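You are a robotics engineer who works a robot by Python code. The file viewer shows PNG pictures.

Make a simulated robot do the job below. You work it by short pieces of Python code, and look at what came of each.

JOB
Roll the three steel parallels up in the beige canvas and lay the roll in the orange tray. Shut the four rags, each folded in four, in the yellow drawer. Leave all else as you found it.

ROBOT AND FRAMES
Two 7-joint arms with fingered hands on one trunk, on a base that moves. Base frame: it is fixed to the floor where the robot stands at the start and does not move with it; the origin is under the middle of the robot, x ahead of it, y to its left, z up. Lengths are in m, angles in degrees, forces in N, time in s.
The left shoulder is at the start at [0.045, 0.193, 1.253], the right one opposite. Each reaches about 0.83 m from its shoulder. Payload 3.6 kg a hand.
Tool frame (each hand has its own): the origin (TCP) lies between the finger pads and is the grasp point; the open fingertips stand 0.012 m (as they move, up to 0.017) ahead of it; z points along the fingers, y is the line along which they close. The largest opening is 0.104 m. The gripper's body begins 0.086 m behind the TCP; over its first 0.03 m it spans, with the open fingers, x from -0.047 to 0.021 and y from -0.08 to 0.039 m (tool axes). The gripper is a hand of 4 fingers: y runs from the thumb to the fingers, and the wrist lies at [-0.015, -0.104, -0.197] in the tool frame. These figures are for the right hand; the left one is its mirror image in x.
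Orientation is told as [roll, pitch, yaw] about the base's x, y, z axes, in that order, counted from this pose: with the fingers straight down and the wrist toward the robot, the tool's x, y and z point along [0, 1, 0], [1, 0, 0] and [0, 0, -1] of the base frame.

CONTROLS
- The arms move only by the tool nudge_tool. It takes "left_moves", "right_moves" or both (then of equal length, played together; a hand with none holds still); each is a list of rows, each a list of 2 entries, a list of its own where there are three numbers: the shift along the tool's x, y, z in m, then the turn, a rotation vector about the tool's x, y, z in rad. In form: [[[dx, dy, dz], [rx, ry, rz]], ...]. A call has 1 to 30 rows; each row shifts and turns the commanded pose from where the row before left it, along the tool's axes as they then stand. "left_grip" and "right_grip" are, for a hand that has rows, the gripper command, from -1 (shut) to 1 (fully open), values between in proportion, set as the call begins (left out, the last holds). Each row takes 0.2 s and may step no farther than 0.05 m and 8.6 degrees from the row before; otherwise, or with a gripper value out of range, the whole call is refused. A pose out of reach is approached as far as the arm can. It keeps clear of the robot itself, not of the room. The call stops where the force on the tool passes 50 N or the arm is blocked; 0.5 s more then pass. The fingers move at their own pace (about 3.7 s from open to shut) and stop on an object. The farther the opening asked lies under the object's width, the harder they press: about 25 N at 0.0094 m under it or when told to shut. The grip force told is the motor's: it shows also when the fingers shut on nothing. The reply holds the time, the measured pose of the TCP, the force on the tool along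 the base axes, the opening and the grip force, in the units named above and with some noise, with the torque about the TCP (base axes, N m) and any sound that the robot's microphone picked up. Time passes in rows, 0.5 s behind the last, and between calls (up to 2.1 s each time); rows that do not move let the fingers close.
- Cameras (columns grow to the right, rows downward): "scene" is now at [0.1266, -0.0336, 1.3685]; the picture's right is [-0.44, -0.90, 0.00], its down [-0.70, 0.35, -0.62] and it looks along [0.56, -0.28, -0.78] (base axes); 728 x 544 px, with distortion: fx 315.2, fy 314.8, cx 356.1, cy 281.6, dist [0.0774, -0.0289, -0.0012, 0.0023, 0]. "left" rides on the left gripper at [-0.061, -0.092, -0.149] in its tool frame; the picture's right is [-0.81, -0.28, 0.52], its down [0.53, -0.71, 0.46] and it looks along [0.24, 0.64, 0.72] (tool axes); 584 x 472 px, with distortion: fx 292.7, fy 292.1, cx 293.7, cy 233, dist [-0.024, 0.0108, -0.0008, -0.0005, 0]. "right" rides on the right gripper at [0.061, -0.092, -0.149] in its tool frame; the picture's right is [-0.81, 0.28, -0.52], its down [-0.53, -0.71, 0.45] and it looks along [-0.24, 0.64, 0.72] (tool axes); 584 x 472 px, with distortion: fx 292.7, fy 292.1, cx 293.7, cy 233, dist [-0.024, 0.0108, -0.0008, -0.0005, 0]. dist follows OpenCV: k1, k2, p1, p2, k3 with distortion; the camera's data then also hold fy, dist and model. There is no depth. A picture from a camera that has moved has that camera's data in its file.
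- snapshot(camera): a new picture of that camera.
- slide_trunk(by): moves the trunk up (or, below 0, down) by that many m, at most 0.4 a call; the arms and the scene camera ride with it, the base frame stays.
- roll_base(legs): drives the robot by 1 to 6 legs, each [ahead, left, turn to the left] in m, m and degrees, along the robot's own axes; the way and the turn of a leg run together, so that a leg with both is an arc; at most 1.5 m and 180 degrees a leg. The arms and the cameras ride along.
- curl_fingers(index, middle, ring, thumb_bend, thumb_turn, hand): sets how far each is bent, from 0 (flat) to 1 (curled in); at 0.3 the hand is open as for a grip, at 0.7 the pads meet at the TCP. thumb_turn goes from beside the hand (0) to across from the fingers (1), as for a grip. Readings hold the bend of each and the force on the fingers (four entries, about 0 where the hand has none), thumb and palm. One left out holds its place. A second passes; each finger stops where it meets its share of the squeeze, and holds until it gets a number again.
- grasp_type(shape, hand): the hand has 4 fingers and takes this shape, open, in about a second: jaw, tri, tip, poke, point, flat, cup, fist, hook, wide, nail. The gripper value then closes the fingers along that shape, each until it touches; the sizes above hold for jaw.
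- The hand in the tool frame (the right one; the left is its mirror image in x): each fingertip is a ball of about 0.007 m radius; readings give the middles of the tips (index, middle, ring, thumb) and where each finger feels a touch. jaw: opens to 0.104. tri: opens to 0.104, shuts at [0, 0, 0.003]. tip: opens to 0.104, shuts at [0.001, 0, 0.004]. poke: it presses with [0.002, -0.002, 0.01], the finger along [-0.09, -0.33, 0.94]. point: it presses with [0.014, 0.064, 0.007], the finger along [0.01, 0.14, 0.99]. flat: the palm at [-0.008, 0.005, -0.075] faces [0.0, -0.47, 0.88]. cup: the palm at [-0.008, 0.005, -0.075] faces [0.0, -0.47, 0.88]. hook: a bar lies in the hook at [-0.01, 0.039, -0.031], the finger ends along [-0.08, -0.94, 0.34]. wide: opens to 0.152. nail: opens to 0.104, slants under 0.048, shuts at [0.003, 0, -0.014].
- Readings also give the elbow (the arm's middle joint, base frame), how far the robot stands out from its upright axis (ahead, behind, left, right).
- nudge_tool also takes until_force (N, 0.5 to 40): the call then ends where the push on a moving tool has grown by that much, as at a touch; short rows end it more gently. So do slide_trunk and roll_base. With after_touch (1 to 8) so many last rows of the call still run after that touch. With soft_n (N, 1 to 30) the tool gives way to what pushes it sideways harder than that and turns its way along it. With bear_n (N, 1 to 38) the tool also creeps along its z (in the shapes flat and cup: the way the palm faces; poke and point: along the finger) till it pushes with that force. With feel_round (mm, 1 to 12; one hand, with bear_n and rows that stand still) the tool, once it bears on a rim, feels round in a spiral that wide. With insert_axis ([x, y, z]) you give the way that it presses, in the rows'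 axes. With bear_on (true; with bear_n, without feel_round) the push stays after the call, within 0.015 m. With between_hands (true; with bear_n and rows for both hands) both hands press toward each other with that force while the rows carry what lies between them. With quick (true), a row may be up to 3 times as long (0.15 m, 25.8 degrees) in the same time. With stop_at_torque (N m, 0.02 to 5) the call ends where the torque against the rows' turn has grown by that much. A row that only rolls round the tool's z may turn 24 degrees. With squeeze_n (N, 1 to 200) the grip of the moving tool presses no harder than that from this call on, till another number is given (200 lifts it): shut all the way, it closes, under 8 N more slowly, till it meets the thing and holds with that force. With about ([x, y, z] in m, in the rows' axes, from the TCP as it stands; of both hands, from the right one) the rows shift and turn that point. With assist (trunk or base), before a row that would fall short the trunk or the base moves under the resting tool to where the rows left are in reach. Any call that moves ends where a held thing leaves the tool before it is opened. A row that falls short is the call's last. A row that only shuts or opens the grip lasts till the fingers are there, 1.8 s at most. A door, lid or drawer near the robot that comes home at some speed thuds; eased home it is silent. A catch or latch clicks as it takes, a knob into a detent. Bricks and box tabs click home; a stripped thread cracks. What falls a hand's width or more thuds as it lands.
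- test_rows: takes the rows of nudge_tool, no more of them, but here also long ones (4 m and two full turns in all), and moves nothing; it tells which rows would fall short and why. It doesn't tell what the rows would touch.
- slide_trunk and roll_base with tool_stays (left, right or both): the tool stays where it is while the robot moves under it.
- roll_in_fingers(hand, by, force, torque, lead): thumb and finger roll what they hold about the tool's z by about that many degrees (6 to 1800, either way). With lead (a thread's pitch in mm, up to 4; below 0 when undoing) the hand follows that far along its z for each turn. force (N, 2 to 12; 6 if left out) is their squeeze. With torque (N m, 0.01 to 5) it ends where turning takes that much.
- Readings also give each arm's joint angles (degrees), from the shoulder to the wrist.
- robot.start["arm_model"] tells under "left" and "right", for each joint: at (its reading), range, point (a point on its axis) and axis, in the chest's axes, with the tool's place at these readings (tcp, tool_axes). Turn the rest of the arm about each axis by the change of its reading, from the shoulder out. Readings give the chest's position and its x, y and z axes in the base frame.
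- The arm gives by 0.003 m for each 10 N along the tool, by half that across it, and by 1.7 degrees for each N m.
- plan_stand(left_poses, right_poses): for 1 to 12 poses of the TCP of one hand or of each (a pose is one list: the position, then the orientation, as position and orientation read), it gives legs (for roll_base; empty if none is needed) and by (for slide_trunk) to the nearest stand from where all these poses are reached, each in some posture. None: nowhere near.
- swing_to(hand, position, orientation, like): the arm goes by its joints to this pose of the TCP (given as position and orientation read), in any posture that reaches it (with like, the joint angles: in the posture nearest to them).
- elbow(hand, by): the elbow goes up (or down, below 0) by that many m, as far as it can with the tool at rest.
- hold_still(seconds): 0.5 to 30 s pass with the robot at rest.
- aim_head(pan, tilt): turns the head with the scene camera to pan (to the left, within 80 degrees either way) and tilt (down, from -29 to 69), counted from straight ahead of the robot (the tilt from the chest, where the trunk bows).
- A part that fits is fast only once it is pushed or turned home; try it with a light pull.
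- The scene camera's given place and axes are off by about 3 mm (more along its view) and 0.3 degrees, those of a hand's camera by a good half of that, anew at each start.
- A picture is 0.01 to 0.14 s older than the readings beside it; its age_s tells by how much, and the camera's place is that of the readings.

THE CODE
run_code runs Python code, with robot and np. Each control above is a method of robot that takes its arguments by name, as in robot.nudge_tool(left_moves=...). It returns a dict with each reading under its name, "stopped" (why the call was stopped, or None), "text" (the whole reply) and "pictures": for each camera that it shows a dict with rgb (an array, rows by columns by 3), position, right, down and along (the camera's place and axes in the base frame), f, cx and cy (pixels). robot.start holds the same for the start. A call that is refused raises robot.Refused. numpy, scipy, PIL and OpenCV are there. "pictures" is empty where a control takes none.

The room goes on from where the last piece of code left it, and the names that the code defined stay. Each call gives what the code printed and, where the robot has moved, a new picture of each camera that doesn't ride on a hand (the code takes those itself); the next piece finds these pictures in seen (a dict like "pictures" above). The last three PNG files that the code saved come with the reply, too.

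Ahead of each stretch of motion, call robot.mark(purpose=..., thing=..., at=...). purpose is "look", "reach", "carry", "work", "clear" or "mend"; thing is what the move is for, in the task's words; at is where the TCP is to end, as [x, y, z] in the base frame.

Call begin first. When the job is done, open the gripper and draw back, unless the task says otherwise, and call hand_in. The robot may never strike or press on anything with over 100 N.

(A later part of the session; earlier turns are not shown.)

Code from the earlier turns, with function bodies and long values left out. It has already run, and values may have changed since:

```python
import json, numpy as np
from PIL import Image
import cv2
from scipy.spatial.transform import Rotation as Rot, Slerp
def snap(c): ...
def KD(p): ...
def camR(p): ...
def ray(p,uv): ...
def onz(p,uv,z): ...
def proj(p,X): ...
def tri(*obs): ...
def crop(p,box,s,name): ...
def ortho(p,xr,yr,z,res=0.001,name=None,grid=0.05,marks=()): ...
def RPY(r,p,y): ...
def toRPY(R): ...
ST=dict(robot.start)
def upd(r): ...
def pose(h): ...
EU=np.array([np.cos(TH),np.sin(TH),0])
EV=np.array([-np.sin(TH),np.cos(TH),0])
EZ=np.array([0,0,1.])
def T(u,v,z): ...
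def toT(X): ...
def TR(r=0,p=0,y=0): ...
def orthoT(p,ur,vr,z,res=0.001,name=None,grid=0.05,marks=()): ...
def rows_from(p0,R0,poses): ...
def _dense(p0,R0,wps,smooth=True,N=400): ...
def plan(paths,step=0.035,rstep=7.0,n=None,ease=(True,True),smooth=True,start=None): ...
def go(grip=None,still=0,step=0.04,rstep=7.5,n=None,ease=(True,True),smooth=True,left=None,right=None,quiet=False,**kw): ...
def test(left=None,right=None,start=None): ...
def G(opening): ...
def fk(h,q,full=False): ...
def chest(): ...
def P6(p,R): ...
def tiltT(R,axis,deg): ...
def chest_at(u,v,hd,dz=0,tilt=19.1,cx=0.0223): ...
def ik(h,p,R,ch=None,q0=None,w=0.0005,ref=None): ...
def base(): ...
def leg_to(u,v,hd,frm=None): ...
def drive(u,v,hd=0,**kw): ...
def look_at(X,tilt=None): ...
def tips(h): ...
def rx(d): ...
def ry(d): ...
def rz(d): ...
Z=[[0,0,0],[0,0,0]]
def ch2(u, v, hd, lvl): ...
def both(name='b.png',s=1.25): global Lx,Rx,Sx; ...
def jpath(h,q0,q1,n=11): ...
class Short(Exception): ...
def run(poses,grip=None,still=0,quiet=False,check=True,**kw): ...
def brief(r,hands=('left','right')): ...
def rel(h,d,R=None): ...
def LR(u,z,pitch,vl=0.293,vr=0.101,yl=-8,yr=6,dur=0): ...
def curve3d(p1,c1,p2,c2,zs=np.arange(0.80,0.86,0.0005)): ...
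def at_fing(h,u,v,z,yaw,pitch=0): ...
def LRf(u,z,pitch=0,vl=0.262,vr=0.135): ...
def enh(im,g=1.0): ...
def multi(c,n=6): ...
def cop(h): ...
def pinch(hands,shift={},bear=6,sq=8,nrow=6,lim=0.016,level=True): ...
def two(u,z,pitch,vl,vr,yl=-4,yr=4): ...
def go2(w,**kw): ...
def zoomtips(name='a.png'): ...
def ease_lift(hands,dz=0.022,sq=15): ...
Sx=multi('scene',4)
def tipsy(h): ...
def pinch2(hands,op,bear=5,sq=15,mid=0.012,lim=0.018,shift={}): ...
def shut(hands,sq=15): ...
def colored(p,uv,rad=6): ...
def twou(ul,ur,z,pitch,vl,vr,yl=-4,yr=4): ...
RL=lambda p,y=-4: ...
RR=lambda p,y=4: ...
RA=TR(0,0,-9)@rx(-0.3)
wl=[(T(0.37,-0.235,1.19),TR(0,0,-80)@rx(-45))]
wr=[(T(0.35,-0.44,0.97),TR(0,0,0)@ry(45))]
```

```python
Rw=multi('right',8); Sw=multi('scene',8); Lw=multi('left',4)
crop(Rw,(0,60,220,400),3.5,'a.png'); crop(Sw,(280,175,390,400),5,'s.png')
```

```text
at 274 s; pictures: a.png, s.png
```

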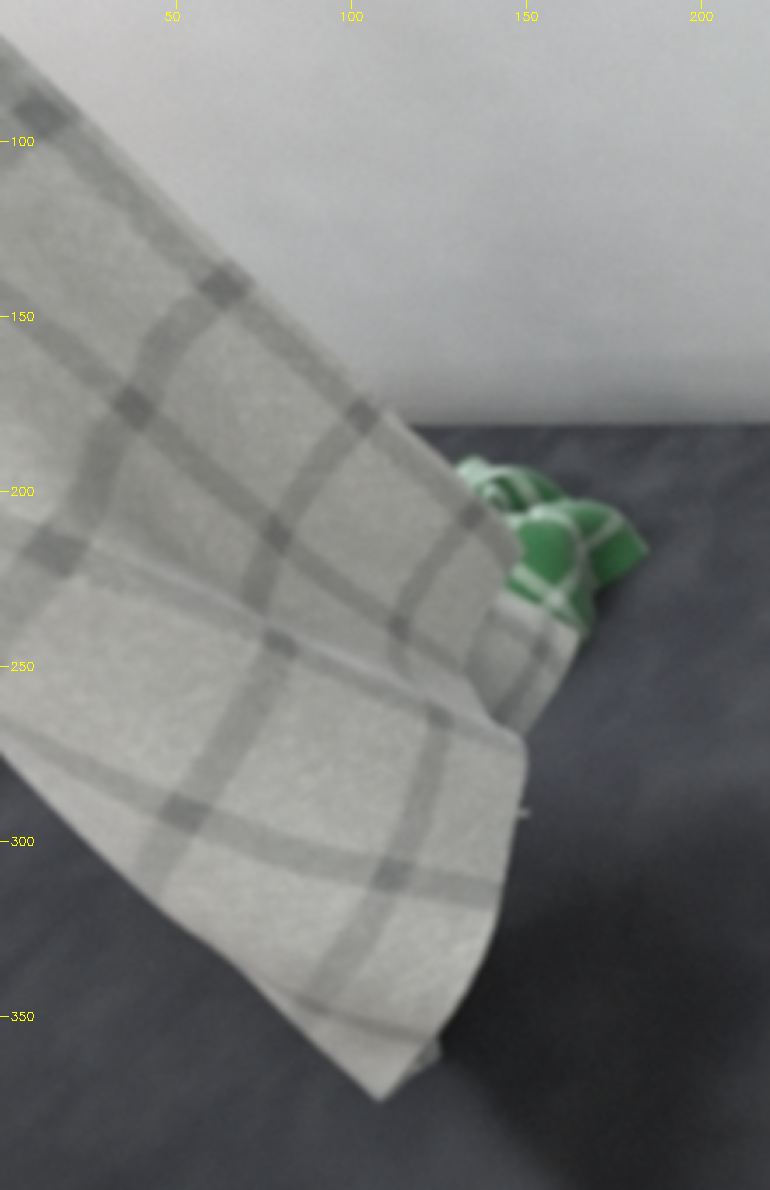

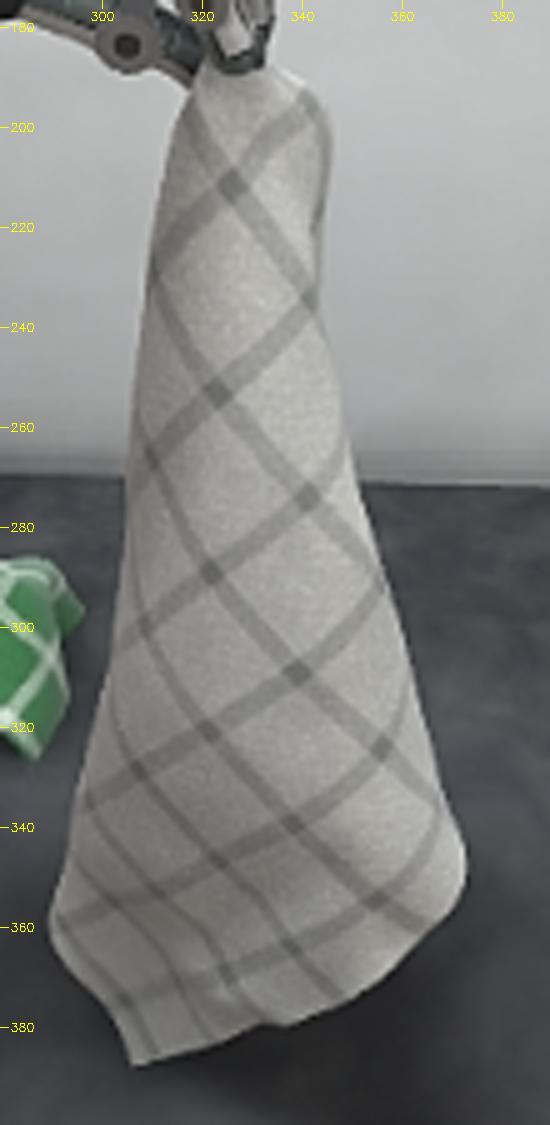

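```python
from scipy.optimize import least_squares
def rayT(p,uv):
    o=ray(p,uv)
    d=o[1] if isinstance(o,tuple) else o
    d=np.array(d); return toT(p['position']), np.array([EU@d,EV@d,EZ@d])/np.linalg.norm(d)
uv=[(11,93),(63,141),(103,178),(135,207),(38,176),(79,213),(114,239),(149,220),(16,218),(80,244),(125,264),(53,291),(111,310)]
rs=[rayT(Rw,q) for q in uv]
sp=0.04
def f(t):
    P=[o+d*x for (o,d),x in zip(rs,t)]; D=lambda i,j:np.linalg.norm(P[i]-P[j])
    e=[D(0,1)-sp,D(1,2)-sp,D(2,3)-sp,D(4,5)-sp,D(5,6)-sp,D(0,3)-3*sp*0.998,D(4,6)-2*sp*0.998,D(1,4)-sp*.98,D(2,5)-sp*.98,D(3,6)-sp*.98,D(1,5)-sp*1.40,D(2,4)-sp*1.40,D(2,6)-sp*1.40,D(3,5)-sp*1.40]
    e+=list((P[7]-P[3]-(P[3]-P[2])*np.linalg.norm(P[7]-P[3])/sp)*0.5)
    e+=[D(8,9)-sp,D(9,10)-sp,D(11,12)-sp,D(9,11)-sp*.98,D(10,12)-sp*.98]
    return e
for t0 in (0.18,0.25):
    s=least_squares(f,np.ones(len(uv))*t0+np.array([0,.02,.04,.06,0,.02,.04,.07,-.03,-.01,0,-.02,0]))
    print(s.cost); 
    for (o,d),x,q in zip(rs,s.x,uv): print(q,(o+d*x).round(3))
print(robot.start['arm_model']['left'] if False else [ (j['range']) for j in robot.start['arm_model']['left']['joints']] if 'joints' in robot.start['arm_model']['left'] else robot.start['arm_model']['left'])
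```

```text
Traceback (most recent call last):
  File "code112", line 7, in <module>
    rs=[rayT(Rw,q) for q in uv]
        ~~~~^^^^^^
  File "code112", line 5, in rayT
    d=np.array(d); return toT(p['position']), np.array([EU@d,EV@d,EZ@d])/np.linalg.norm(d)
                                                        ~~^~
ValueError: matmul: Input operand 1 has a mismatch in its core dimension 0, with gufunc signature (n?,k),(k,m?)->(n?,m?) (size 1 is different from 3)
at 274 s; pictures: none, as the robot has not moved
```

```python
def rayT(p,uv):
    d=np.array(ray(p,uv)).reshape(-1)[-3:]
    return toT(p['position']), np.array([EU@d,EV@d,EZ@d])/np.linalg.norm(d)
rs=[rayT(Rw,q) for q in uv]
sp=0.04
def f(t):
    P=[o+d*x for (o,d),x in zip(rs,t)]; D=lambda i,j:np.linalg.norm(P[i]-P[j])
    e=[D(0,1)-sp,D(1,2)-sp,D(2,3)-sp,D(4,5)-sp,D(5,6)-sp,D(0,3)-3*sp*0.998,D(4,6)-2*sp*0.998,D(1,4)-sp*.98,D(2,5)-sp*.98,D(3,6)-sp*.98,D(1,5)-sp*1.40,D(2,4)-sp*1.40,D(2,6)-sp*1.40,D(3,5)-sp*1.40]
    e+=list((P[7]-P[3]-(P[3]-P[2])*np.linalg.norm(P[7]-P[3])/sp)*0.5)
    e+=[D(8,9)-sp,D(9,10)-sp,D(11,12)-sp,D(9,11)-sp*.98,D(10,12)-sp*.98]
    return e
for t0 in (0.18,0.25):
    s=least_squares(f,np.ones(len(uv))*t0+np.array([0,.02,.04,.06,0,.02,.04,.07,-.03,-.01,0,-.02,0]))
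    print(s.cost); 
    for (o,d),x,q in zip(rs,s.x,uv): print(q,(o+d*x).round(3), np.round(proj(Sw,T(*(o+d*x))),0))
print(str(robot.start['arm_model']['left'])[:1500])
```

```text
1.1501861531123145e-06
(11, 93) [ 0.397 -0.254  1.091] [342. 236.]
(63, 141) [ 0.405 -0.254  1.052] [343. 254.]
(103, 178) [ 0.411 -0.255  1.013] [345. 271.]
(135, 207) [ 0.418 -0.257  0.973] [347. 286.]
(38, 176) [ 0.367 -0.265  1.046] [348. 271.]
(79, 213) [ 0.373 -0.26   1.006] [346. 288.]
(114, 239) [ 0.38  -0.258  0.967] [346. 302.]
(149, 220) [ 0.421 -0.258  0.952] [347. 293.]
(16, 218) [ 0.246 -0.537  1.132] [600. 280.]
(80, 244) [ 0.259 -0.502  1.119] [553. 282.]
(125, 264) [ 0.273 -0.471  1.097] [514. 288.]
(53, 291) [ 0.25  -0.535  1.138] [598. 273.]
(111, 310) [ 0.259 -0.501  1.118] [552. 282.]
1.1501861531123194e-06
(11, 93) [ 0.397 -0.254  1.091] [342. 236.]
(63, 141) [ 0.405 -0.254  1.052] [343. 254.]
(103, 178) [ 0.411 -0.255  1.013] [345. 271.]
(135, 207) [ 0.418 -0.257  0.973] [347. 286.]
(38, 176) [ 0.367 -0.265  1.046] [348. 271.]
(79, 213) [ 0.373 -0.26   1.006] [346. 288.]
(114, 239) [ 0.38  -0.258  0.967] [346. 302.]
(149, 220) [ 0.421 -0.258  0.952] [347. 293.]
(16, 218) [ 0.246 -0.537  1.132] [600. 280.]
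(80, 244) [ 0.259 -0.502  1.119] [553. 282.]
(125, 264) [ 0.273 -0.471  1.097] [514. 288.]
(53, 291) [ 0.25  -0.535  1.138] [598. 273.]
(111, 310) [ 0.259 -0.501  1.118] [552. 282.]
{'at': [73.55, 7.53, -59.84, 95.66, 18.89, -97.69, 60.92], 'range': [[-66.0, 170.0], [-23.0, 147.0], [-147.0, 147.0], [2.0, 144.0], [-164.0, 164.0], [-115.0, 115.0], [-172.0, 172.0]], 'point': [[0.02, 0.1246, 0.0], [0.02, 0.1926, 0.0], [0.109, 0.2049, -0.0263], [0.324, 0.2085, -0.0745], [0.3666, 0.13, -0.0375], [0.3972, -0.0396, 0.0555], [0.4429, -0.0396, 0.025]], 'axis': [[0.0, -1.0, 0.0], [0.2832, 0.0, 0.9591], [-0.9508, -0.131, 0.2807], [-0.1817, -0.498, -0.8479], [-0.1559, 0.8659, -0.4752], [-0.4862, -0.4861, -0.7262], [-0.8312, 0.0009, 0.5559]], 'slides': [False, False, False, False, False, False, False], 'tcp': [0.5607, -0.0548, -0.0963], 'tool_axes': [[0.0007, 1.0, -0.0005], [0.9442, -0.0005, 0.3293], [0.3293, -0.0007, -0.9442]]}
at 274 s; pictures: none, as the robot has not moved
```

```python
pL=toT(pose('left')[0]); off=np.array([0.404,-0.2575,0.965])-pL
def rz2(d,a):
    a=np.radians(a); return np.array([d[0]*np.cos(a)-d[1]*np.sin(a),d[0]*np.sin(a)+d[1]*np.cos(a),d[2]])
for uL,vL in((0.27,-0.25),(0.30,-0.22)):
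  for dy in(-25,-40,-55):
    for roll in(60,75):
        pl=np.array([uL,vL,1.19]); c=pl+rz2(off,dy)
        RLn=TR(0,0,-80+dy)@rx(-45); RRn=TR(0,0,90+dy)@ry(roll)
        a=ik('left',T(*pl),RLn,chest(),np.array(ST['left_joints'] if 'left_joints' in ST else ST['left_joint_angles']))
        b=ik('right',T(*c),RRn,chest(),np.array(ST['right_joints'] if 'right_joints' in ST else ST['right_joint_angles']))
        print(uL,vL,dy,roll,c.round(3),[np.round(x,3).tolist() if np.ndim(x)==0 else np.round(x).tolist() for x in a],[np.round(x,3).tolist() if np.ndim(x)==0 else np.round(x).tolist() for x in b])
```

```text
Traceback (most recent call last):
  File "code114", line 9, in <module>
    a=ik('left',T(*pl),RLn,chest(),np.array(ST['left_joints'] if 'left_joints' in ST else ST['left_joint_angles']))
                                                                                          ~~^^^^^^^^^^^^^^^^^^^^^
KeyError: 'left_joint_angles'
at 274 s; pictures: none, as the robot has not moved
```

```python
for uL,vL in((0.27,-0.25),(0.30,-0.22)):
  for dy in(-25,-40,-55):
    pl=np.array([uL,vL,1.19]); c=pl+rz2(off,dy)
    RLn=TR(0,0,-80+dy)@rx(-45)
    print(uL,vL,dy,c.round(3),'L',ik('left',T(*pl),RLn))
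    for roll in(55,75):
        RRn=TR(0,0,90+dy)@ry(roll)
        print('     R',roll,ik('right',T(*c),RRn))
```

```text
0.27 -0.25 -25 [ 0.292 -0.284  0.965] L (array([ 81.,  26., -21.,  85., 123., -90., -48.]), 0.0, 0.0, array([0.12, 0.02, 1.08]))
     R 55 (array([  74.,    4.,  -18.,   54.,   81., -104.,  -17.]), 0.0, 0.0, array([ 0.12, -0.5 ,  1.03]))
     R 75 (array([  84.,   -1.,  -12.,   20.,   83., -109.,  -24.]), 0.0, 0.0, array([ 0.15, -0.48,  1.08]))
0.27 -0.25 -40 [ 0.282 -0.289  0.965] L (array([  89.,   18.,  -23.,   68.,  127., -106.,  -56.]), 0.0, 0.0, array([ 0.15, -0.02,  1.11]))
     R 55 (array([ 62.,  11., -18.,  77.,  83., -93.,  -1.]), 0.0, 0.0, array([ 0.07, -0.54,  0.99]))
     R 75 (array([ 62.,   6., -10.,  62.,  90., -98.,  -2.]), 0.0, 0.0, array([ 0.08, -0.52,  0.99]))
0.27 -0.25 -55 [ 0.272 -0.291  0.965] L (array([ 105.,   19.,  -53.,   49.,  149., -114.,  -74.]), 0.0, 0.0, array([ 0.16, -0.03,  1.18]))
     R 55 (array([ 52.,  17., -18.,  96.,  78., -80.,  14.]), 0.0, 0.0, array([ 0.03, -0.57,  0.96]))
     R 75 (array([ 49.,  12., -11.,  84.,  91., -81.,  10.]), 0.0, 0.0, array([ 0.02, -0.55,  0.95]))
0.3 -0.22 -25 [ 0.322 -0.254  0.965] L (array([ 86.,  25., -20.,  73., 123., -97., -53.]), 0.0, 0.0, array([0.13, 0.02, 1.1 ]))
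     R 55 (array([  84.,   -3.,  -15.,   32.,   74., -101.,  -27.]), 0.0, 0.0, array([ 0.15, -0.47,  1.08]))
     R 75 (array([  91.,   -1.,  -43.,   11.,  113., -100.,  -28.]), 0.0137, 4.1, array([ 0.16, -0.46,  1.11]))
0.3 -0.22 -40 [ 0.312 -0.259  0.965] L (array([  95.,   19.,  -27.,   54.,  128., -112.,  -63.]), 0.0, 0.0, array([ 0.15, -0.02,  1.14]))
     R 55 (array([ 68.,   6., -19.,  66.,  79., -91.,  -4.]), 0.0, 0.0, array([ 0.1 , -0.51,  1.01]))
     R 75 (array([ 70.,   2., -13.,  47.,  89., -95.,  -8.]), 0.0, 0.0, array([ 0.11, -0.5 ,  1.02]))
0.3 -0.22 -55 [ 0.302 -0.261  0.965] L (array([ 113.,   23.,  -75.,   42.,  163., -114.,  -84.]), 0.0103, 3.8, array([ 0.16, -0.01,  1.22]))
     R 55 (array([ 57.,  12., -20.,  87.,  75., -79.,  12.]), 0.0, 0.0, array([ 0.05, -0.55,  0.97]))
     R 75 (array([ 55.,   9., -15.,  75.,  90., -78.,   7.]), 0.0, 0.0, array([ 0.05, -0.53,  0.96]))
at 274 s; pictures: none, as the robot has not moved
```

```python
RRn=TR(0,0,50)@ry(70); c=np.array([0.282,-0.289,0.965])
pre=T(*c)-0.07*RRn[:,2]
wl=[(T(0.27,-0.25,1.19),TR(0,0,-120)@rx(-45))]; wr=[(pre,RRn)]
robot.mark(purpose='reach',thing='white rag',at=T(*c).round(3).tolist())
go(left=wl,right=wr,grip={'right':G(0.05)},rstep=5,still=2)
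both()
Rw=multi('right',6); Sw=multi('scene',6)
crop(Rw,(60,100,400,440),3,'a.png'); crop(Sw,(260,160,480,440),4,'s.png')
```

```text
t=276.7 stopped=None
 left: T[ 0.2705 -0.2497  1.1902] rpyT[  -0.5  -44.9 -119.6] F[-0.2, 0.7, -0.3] open 0.0 gf 15.7 ff [0.1, 0.0, 0.0, 0.1, 0.1, 0.1] q[89, 18, -23, 68, 127, -106, -56]
 right: T[ 0.3327 -0.3311  0.9893] rpyT[70.  -0.  49.8] F[0.3, 0.1, 0.3] open 0.0479 gf 0.0 ff [0.0, 0.0, 0.0, 0.0, 0.0, 0.1] q[76, 11, -17, 46, 95, -98, -10]
at 278 s; pictures: scene, b.png, a.png, s.png
```

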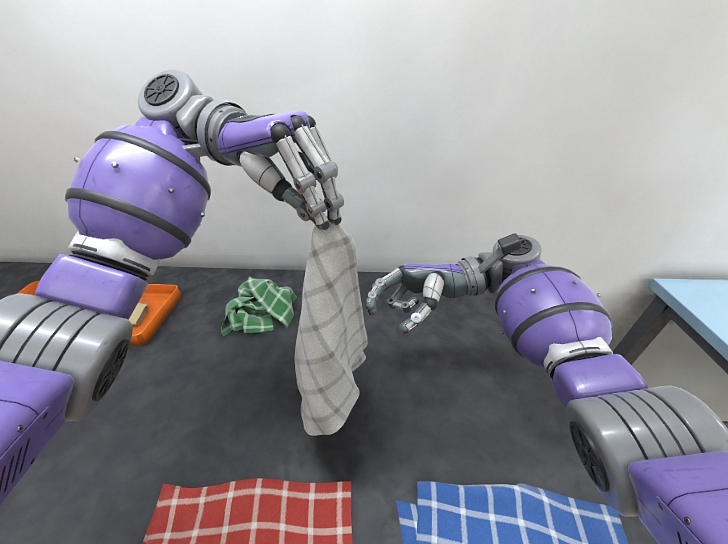

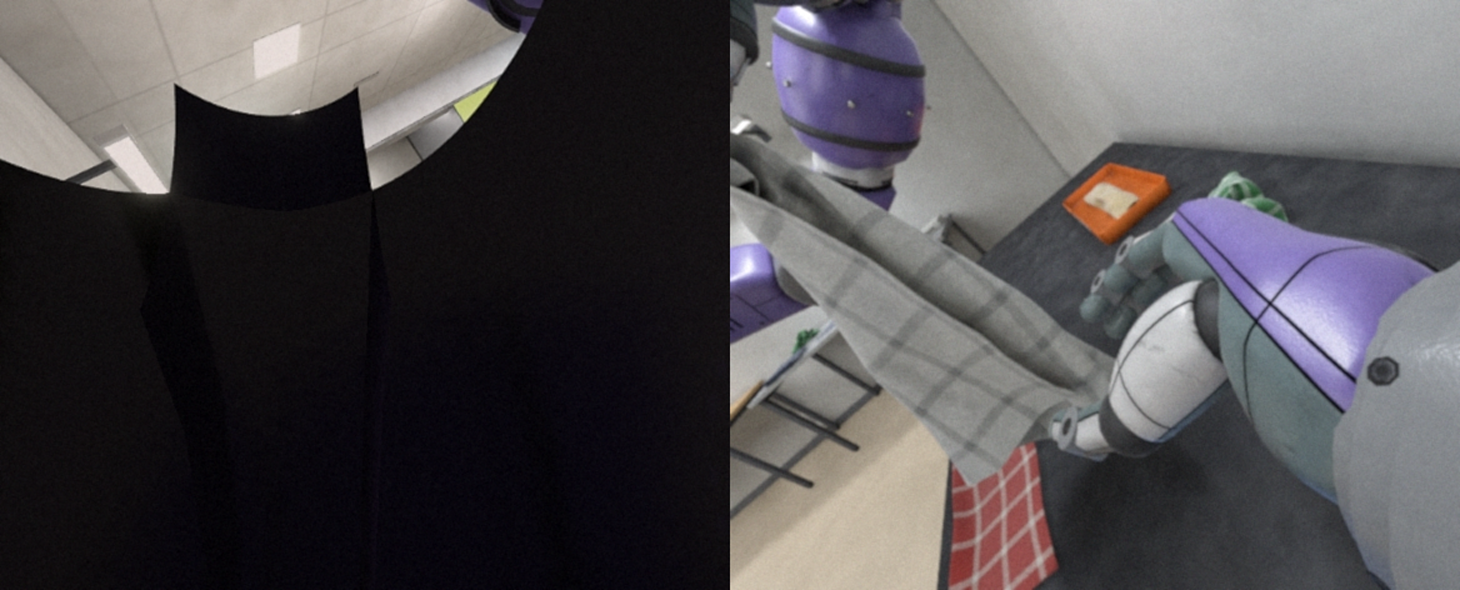

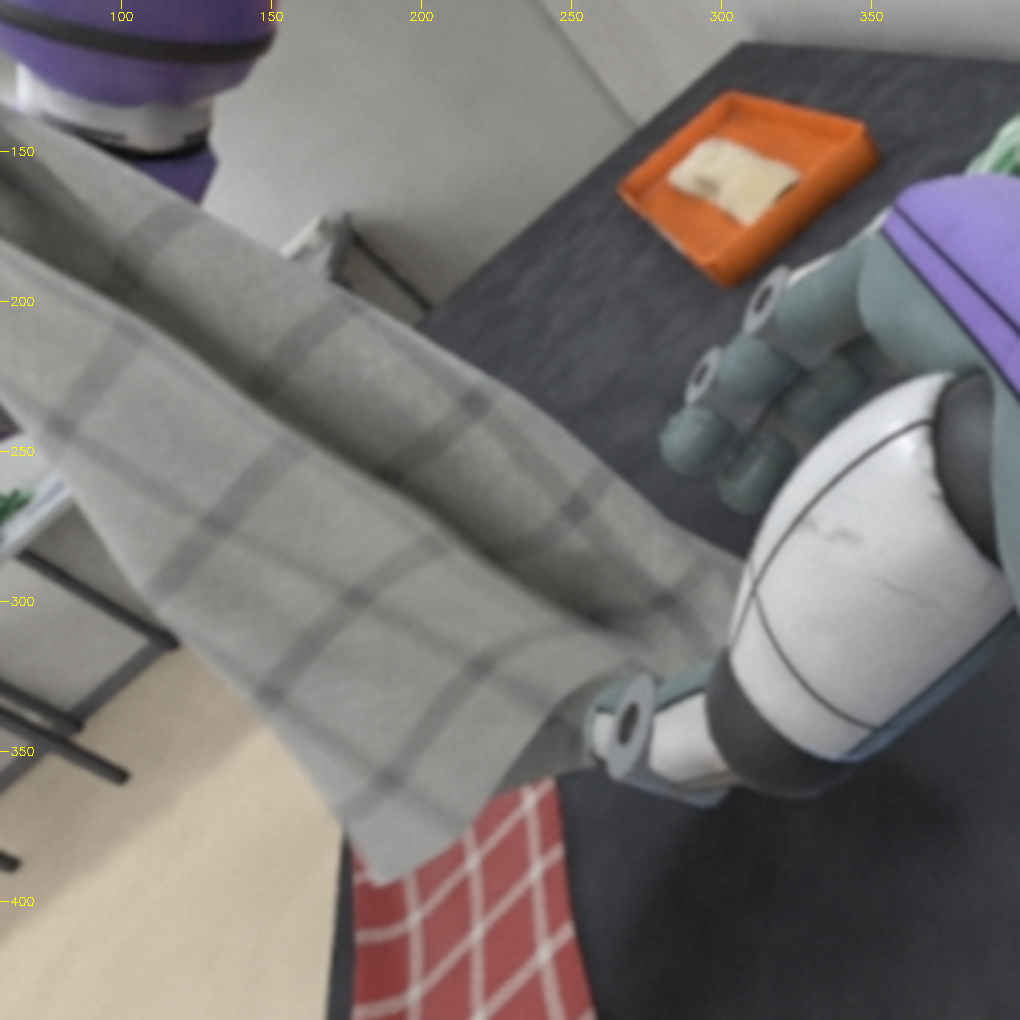

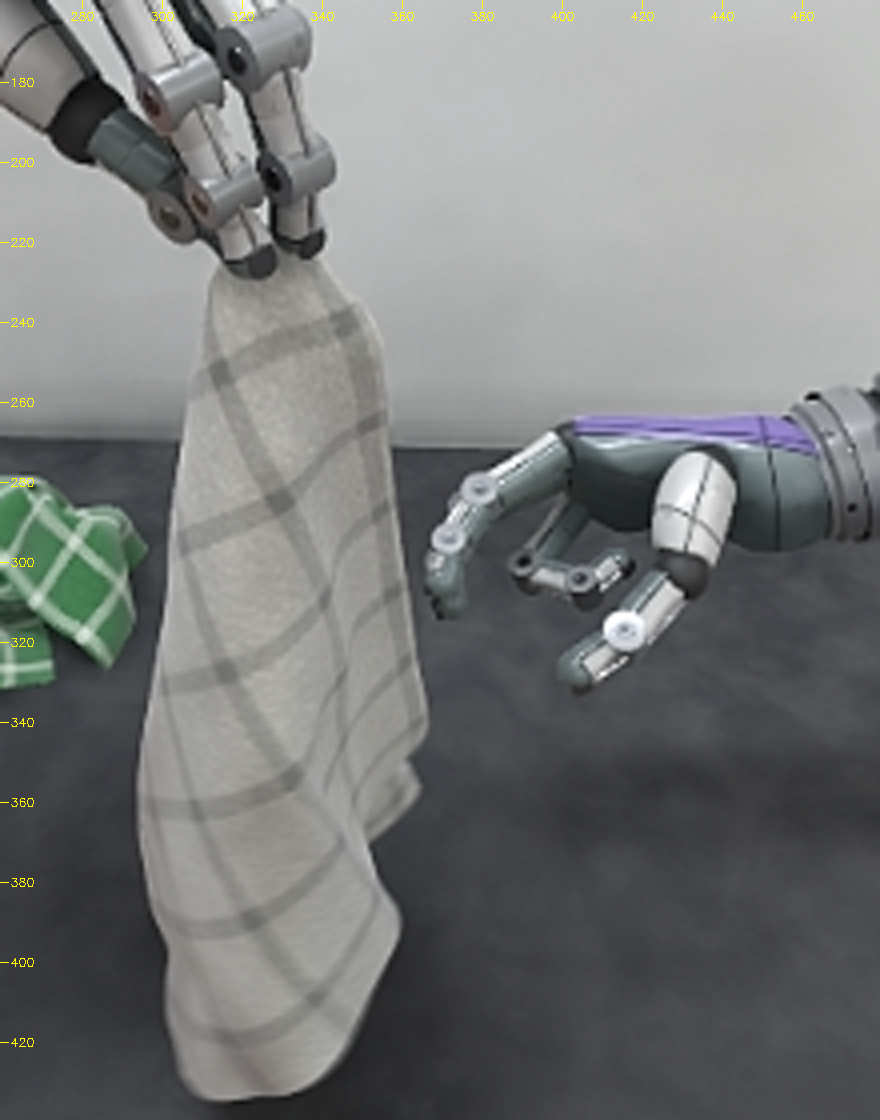

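```python
a=crop(Rw,(190,255,320,365),6,None); b=crop(Sw,(330,280,390,390),6,None)
Image.fromarray(np.hstack([enh(a) if False else a,b])).save('a.png')
for n,(r_,s) in {'cor':((272,316),(366.5,342)),'e1':((243,305),(363,334)),'e2':((203,283),(361,321))}.items():
    o=tri((Rw,r_),(Sw,s)); print(n,toT(o[0]).round(4),o[1])
uv=[(100,215),(155,253),(203,283),(243,305),(133,276),(179,299),(219,321),(270,316)]
rs=[rayT(Rw,q) for q in uv]
def f(t):
    P=[o+d*x for (o,d),x in zip(rs,t)]; D=lambda i,j:np.linalg.norm(P[i]-P[j])
    e=[D(0,1)-sp,D(1,2)-sp,D(2,3)-sp,D(4,5)-sp,D(5,6)-sp,D(0,3)-3*sp*0.998,D(4,6)-2*sp*0.998,D(1,4)-sp*.98,D(2,5)-sp*.98,D(3,6)-sp*.98,D(1,5)-sp*1.40,D(2,4)-sp*1.40,D(2,6)-sp*1.40,D(3,5)-sp*1.40]
    e+=list((P[7]-P[3]-(P[3]-P[2])*np.linalg.norm(P[7]-P[3])/sp)*0.5)
    return e
s=least_squares(f,np.ones(len(uv))*0.22+np.array([0,.01,.02,.03,.04,.05,.06,.04]))
print(s.cost)
for (o,d),x,q in zip(rs,s.x,uv): print(q,(o+d*x).round(3), np.round(proj(Sw,T(*(o+d*x))),0))
print('pred', [np.round(proj(P_,T(*(np.array([0.27,-0.25,1.19])+rz2(np.array([0.421,-0.258,0.952])-pL,-40)))),0) for P_ in (Rw,Sw)])
```

```text
cor [ 0.2998 -0.2971  0.9554] [0.0002, 0.0002]
e1 [ 0.2919 -0.2927  0.9799] [0.0024, 0.0024]
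e2 [ 0.285  -0.2896  1.0146] [0.0027, 0.0027]
5.056656135756664e-06
(100, 215) [ 0.271 -0.278  1.09 ] [353. 289.]
(155, 253) [ 0.274 -0.279  1.049] [354. 311.]
(203, 283) [ 0.28  -0.282  1.009] [357. 328.]
(243, 305) [ 0.286 -0.283  0.971] [357. 342.]
(133, 276) [ 0.24  -0.26   1.042] [338. 333.]
(179, 299) [ 0.247 -0.261  1.002] [340. 349.]
(219, 321) [ 0.253 -0.264  0.963] [343. 363.]
(270, 316) [ 0.293 -0.282  0.944] [357. 350.]
pred [array([271., 324.]), array([368., 346.])]
at 278 s; pictures: a.png
```

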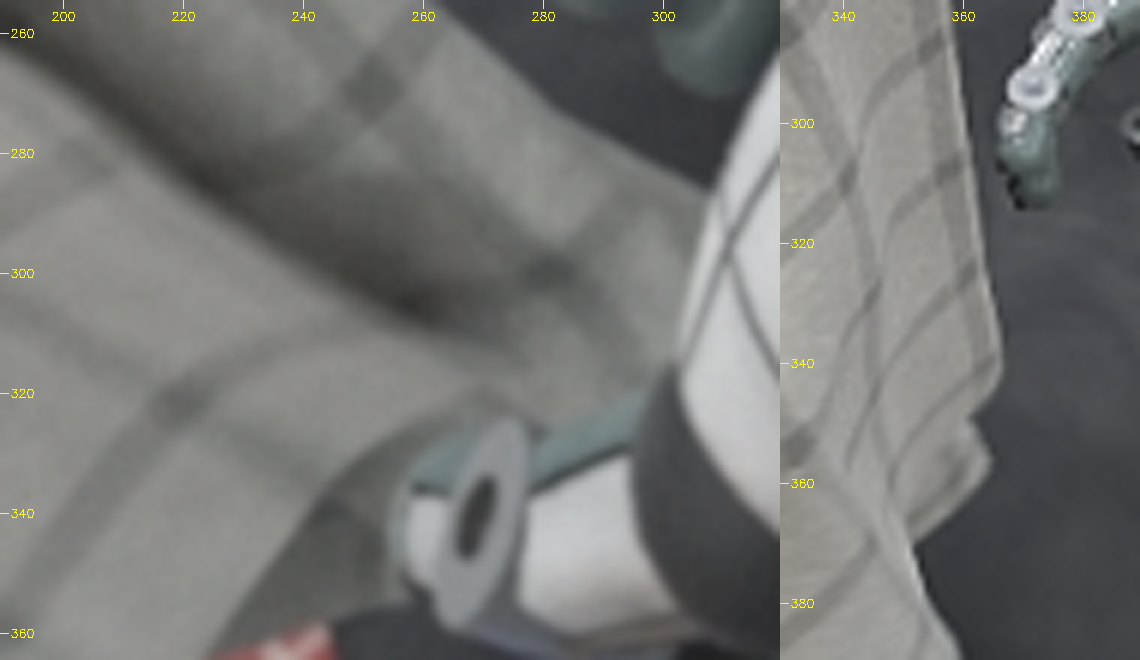

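```python
uv2=[(218,234),(252,269),(281,300)]
rs=[rayT(Rw,q) for q in uv2]
def f(t):
    P=[o+d*x for (o,d),x in zip(rs,t)]; D=lambda i,j:np.linalg.norm(P[i]-P[j])
    return [D(0,1)-sp,D(1,2)-sp,D(0,2)-2*sp*0.999,0.2*((P[0]-P[2])[2]-0.078)]
s=least_squares(f,[0.22,0.24,0.26]); print(s.cost)
Rt=np.array([EU,EV,EZ])@RRn
c0=np.array([0.298,-0.297,0.953])
for (o,d),x,q in zip(rs,s.x,uv2): P=o+d*x; print(q,P.round(3), np.round(proj(Sw,T(*P)),0), (Rt.T@(P-c0)).round(3))
o,d=rayT(Sw,(364,356))
for z in(0.95,0.93,0.91,0.89): P=o+d*(z-o[2])/d[2]; print(P.round(3),np.round(proj(Rw,T(*P)),0),(Rt.T@(P-c0)).round(3))
for P in [(0.285,-0.2896,1.0146),(0.253,-0.27,0.968),(0.247,-0.267,1.006)]: print((Rt.T@(np.array(P)-c0)).round(3))
```

```text
2.5167305488544124e-09
(218, 234) [ 0.323 -0.314  1.041] [380. 292.] [ 0.073  0.003 -0.059]
(252, 269) [ 0.319 -0.304  1.003] [372. 312.] [ 0.04   0.008 -0.036]
(281, 300) [ 0.315 -0.3    0.963] [368. 332.] [ 0.005  0.009 -0.017]
[ 0.277 -0.294  0.95 ] [254. 334.] [ 0.004 -0.011  0.018]
[ 0.292 -0.294  0.93 ] [283. 334.] [-0.019 -0.001  0.014]
[ 0.308 -0.293  0.91 ] [310. 334.] [-0.042  0.009  0.01 ]
[ 0.324 -0.293  0.89 ] [336. 334.] [-0.065  0.019  0.005]
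[ 0.063 -0.003 -0.007]
[ 0.032 -0.008  0.044]
[ 0.07  -0.01   0.037]
at 278 s; pictures: none, as the robot has not moved
```

```python
tgt=T(*c0)+RRn@np.array([0.02,-0.013,0.014])
go(right=[(tgt-0.028*RRn[:,2],RRn)],grip={'right':G(0.03)},step=0.015,still=1)
Rw=multi('right',6); Sw=multi('scene',6)
a=crop(Rw,(170,200,350,380),4,None); b=crop(Sw,(320,270,420,390),6,None)
Image.fromarray(np.hstack([a,b])).save('a.png'); print([toT(t).round(3) for t in tips('right')])
```

```text
t=280.0 stopped=None
 right: T[ 0.2943 -0.3107  0.9761] rpyT[69.9  0.1 50.2] F[0.3, 0.1, 0.2] open 0.0281 gf 0.0 ff [0.0, 0.0, 0.0, 0.0, 0.1, 0.0] q[66, 13, -19, 62, 97, -94, -3]
[array([ 0.304, -0.29 ,  0.983]), array([ 0.308, -0.293,  0.968]), array([ 0.337, -0.356,  0.972]), array([ 0.278, -0.326,  0.975])]
at 280 s; pictures: scene, a.png
```

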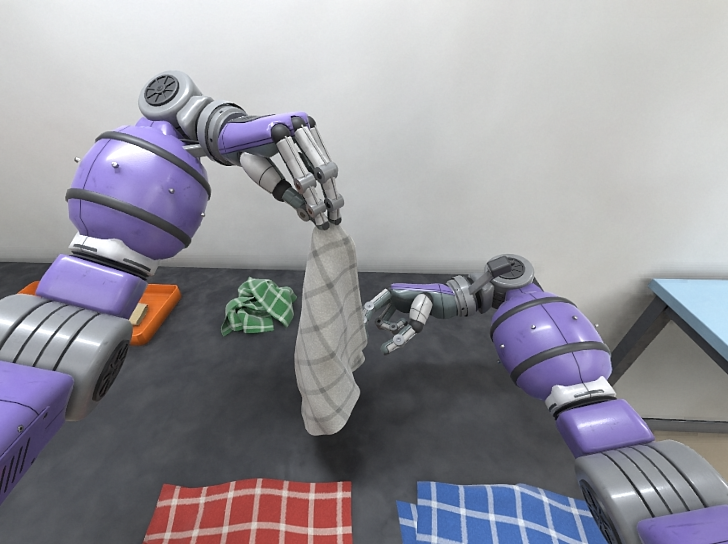

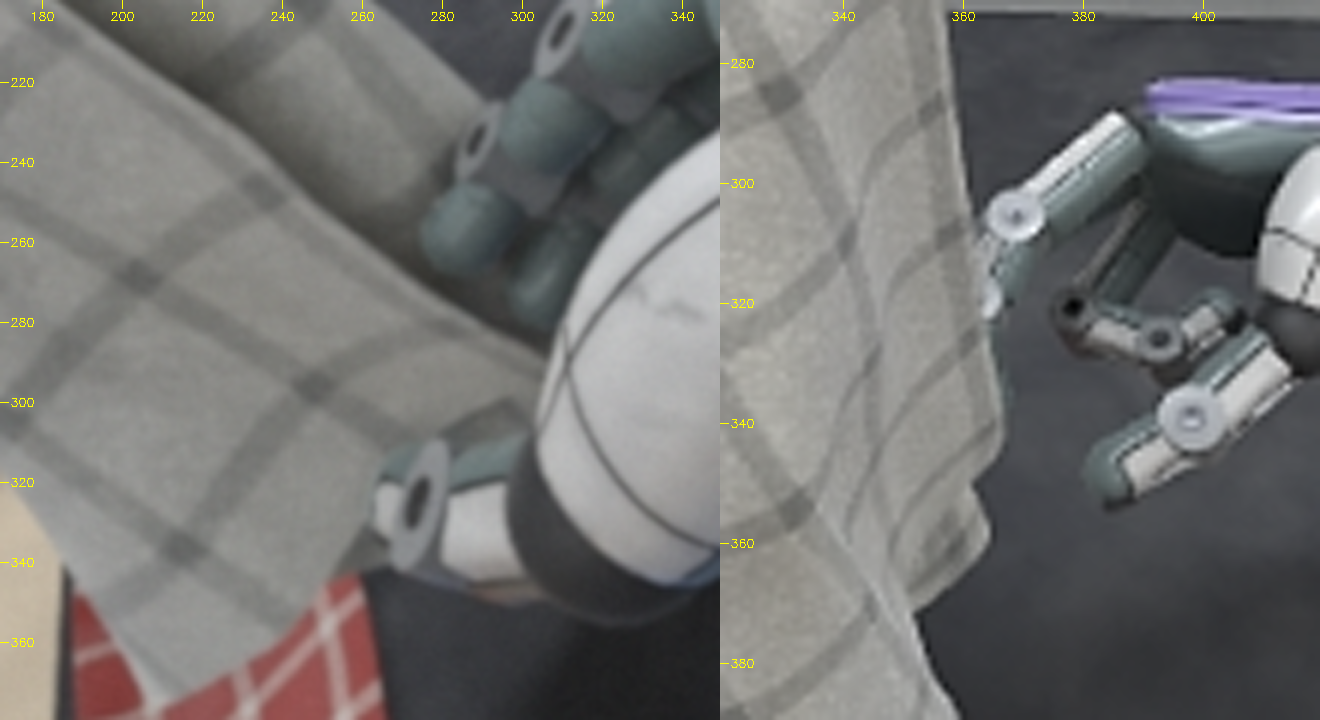

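```python
go(right=[(tgt+0.002*RRn[:,2]+0.004*RRn[:,1],RRn)],step=0.012)
Rw=multi('right',4); Sw=multi('scene',4)
a=crop(Rw,(170,200,350,380),4,None); b=crop(Sw,(320,270,420,390),6,None)
Image.fromarray(np.hstack([a,b])).save('a.png')
```

```text
t=281.1 stopped=None
 right: T[ 0.2755 -0.2901  0.9666] rpyT[69.9  0.1 49.7] F[0.1, 0.3, 0.3] open 0.0281 gf 0.0 ff [0.0, 0.1, 0.0, 0.0, 0.0, 0.1] q[62, 12, -20, 69, 96, -91, 0]
at 282 s; pictures: scene, a.png
```

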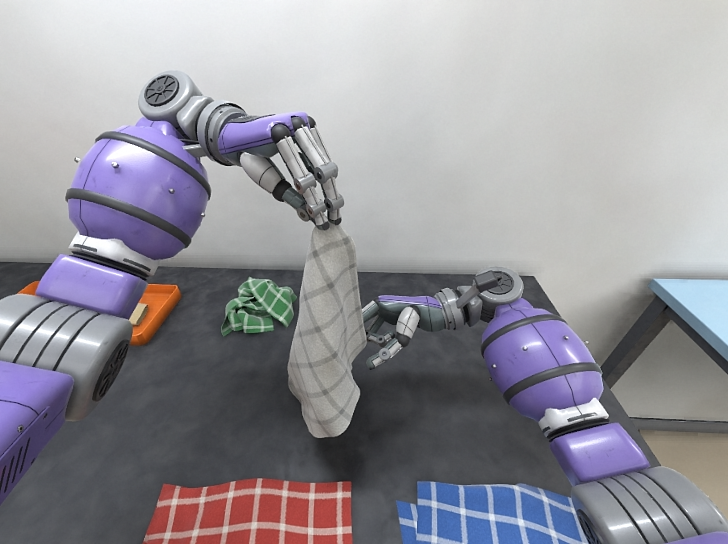

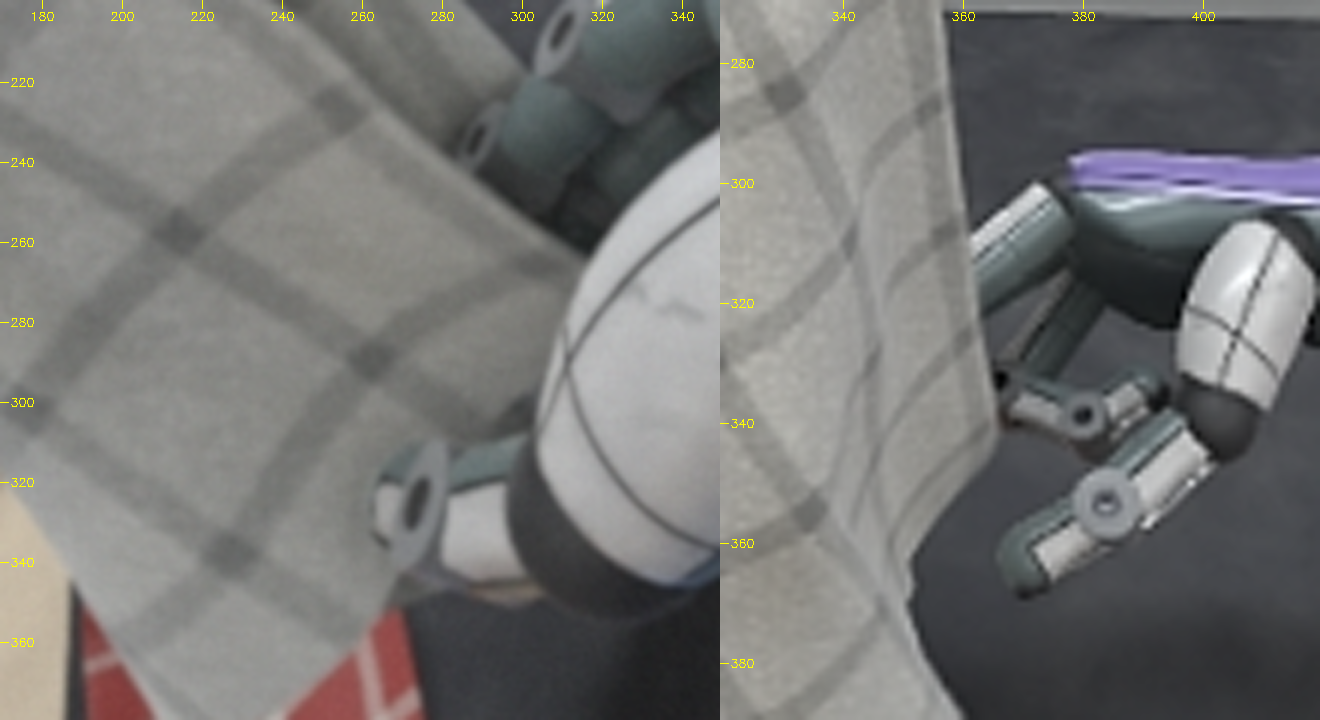

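```python
r=upd(robot.nudge_tool(right_moves=[[[0.001,0.002,0],[0,0,0]],[[0.001,0.002,0],[0,0,0]],Z,Z,Z,Z],right_grip=-1,squeeze_n=15)); brief(r); print(tipsy('right'))
Rw=multi('right',4); Sw=multi('scene',4)
a=crop(Rw,(170,200,350,380),4,None); b=crop(Sw,(320,270,420,390),6,None)
Image.fromarray(np.hstack([a,b])).save('a.png')
```

```text
t=284.0 stopped=None
 left: T[ 0.2705 -0.2496  1.19  ] rpyT[  -0.5  -44.9 -119.5] F[-0.1, 0.5, -0.7] open 0.0 gf 14.6 ff [0.0, 0.1, 0.1, 0.0, 0.0, 0.1] q[89, 18, -23, 68, 127, -106, -56]
 right: T[ 0.2779 -0.2868  0.9684] rpyT[69.9  0.1 49.7] F[0.1, 0.3, 0.7] open 0.0 gf 15.5 ff [0.1, 0.0, 0.0, 0.1, 0.0, 0.0] q[62, 12, -20, 68, 96, -91, 0]
[[0.0013, 0.0046], [0.003, 0.0052], [-0.0099, 0.0052]]
at 285 s; pictures: scene, a.png
```

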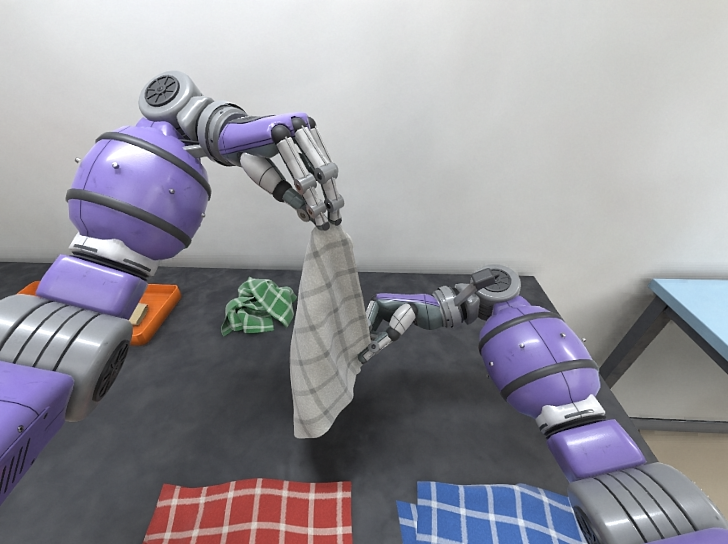

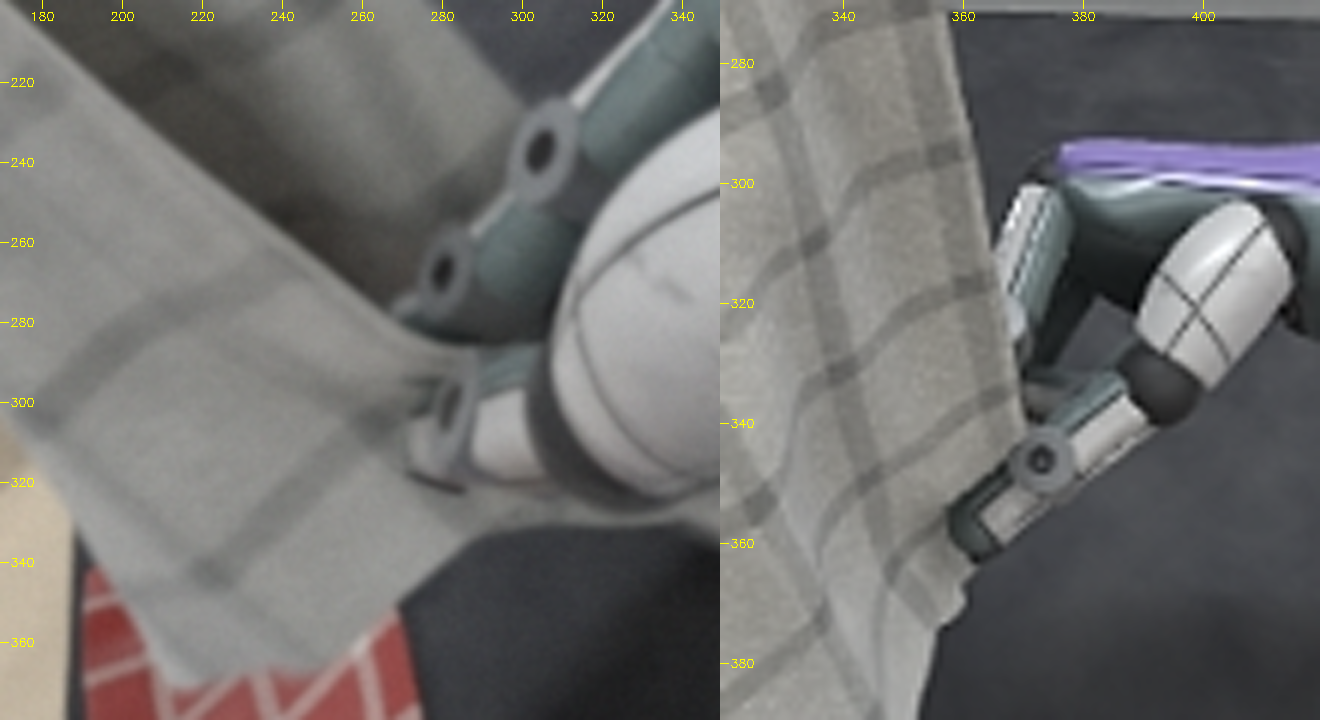

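```python
from scipy.spatial.transform import Slerp
def spread(pl1,pr1,Rl1,Rr1,dist,n=4):
    (pl0,Rl0),(pr0,Rr0)=pose('left'),pose('right')
    m0,m1=(pl0+pr0)/2,(pl1+pr1)/2; d0,d1=pl0-pr0,pl1-pr1
    l0,l1=np.linalg.norm(d0),np.linalg.norm(d1)
    ax=np.cross(d0,d1); ang=np.arctan2(np.linalg.norm(ax),d0@d1); ax/=np.linalg.norm(ax)
    sl=Slerp([0,1],Rot.from_matrix([Rl0,Rl1])); sr=Slerp([0,1],Rot.from_matrix([Rr0,Rr1]))
    wl=[];wr=[]
    for s in np.linspace(0,1,n+1)[1:]:
        L=l1 if s==1 else dist
        d=Rot.from_rotvec(ax*ang*s).apply(d0/l0)*L; m=m0+(m1-m0)*s
        wl.append((m+d/2,sl(s).as_matrix())); wr.append((m-d/2,sr(s).as_matrix()))
    return wl,wr
wl,wr=spread(T(0.36,-0.19,1.12),T(0.36,-0.405,1.12),TR(0,0,-6)@rx(-28),TR(0,0,6)@rx(-28),0.205)
for (a,A),(b,B) in zip(wl,wr): print(toT(a).round(3),toT(b).round(3),ik('left',a,A)[:3],ik('right',b,B)[:3])
robot.mark(purpose='work',thing='white rag',at=T(0.36,-0.30,1.12).round(3).tolist())
go(left=wl,right=wr,rstep=6,still=2)
both()
Image.fromarray(cv2.resize(Sx['rgb'],None,fx=1.8,fy=1.8,interpolation=cv2.INTER_CUBIC)).save('s.png')
```

```text
[ 0.293 -0.225  1.178] [ 0.299 -0.326  1.   ] (array([ 78.,  30., -17.,  90., 114., -85., -40.]), 0.0, 0.0) (array([ 59.,  20., -17.,  92.,  82., -84.,  12.]), 0.0, 0.0)
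[ 0.315 -0.205  1.166] [ 0.319 -0.361  1.033] (array([ 68.,  30.,  -6., 109.,  86., -78., -16.]), 0.0, 0.0) (array([ 59.,  23., -14., 109.,  62., -84.,  22.]), 0.0, 0.0)
[ 0.337 -0.194  1.145] [ 0.34  -0.386  1.075] (array([ 63.,  21.,  -5., 124.,  48., -87.,   5.]), 0.0, 0.0) (array([ 62.,  22., -16., 121.,  38., -90.,  28.]), 0.0, 0.0)
[ 0.36 -0.19  1.12] [ 0.36  -0.405  1.12 ] (array([ 70.,  27., -29., 127.,  17., -94.,  36.]), 0.0, 0.0) (array([ 69.,  24., -28., 127.,  15., -94.,  34.]), 0.0, 0.0)
t=289.4 stopped=None
 left: T[ 0.36   -0.1904  1.1212] rpyT[  0.1 -28.4  -6.1] F[-0.3, -0.2, -0.5] open 0.0 gf 15.6 ff [0.1, 0.1, 0.0, 0.0, 0.1, 0.1] q[76, 35, -38, 127, 21, -90, 46]
 right: T[ 0.3598 -0.4051  1.1204] rpyT[  0.1 -28.2   6. ] F[0.2, 0.5, -0.1] open 0.0 gf 15.7 ff [0.1, 0.1, 0.1, 0.0, 0.0, 0.0] q[73, 29, -33, 127, 18, -92, 40]
at 290 s; pictures: scene, b.png, s.png
```

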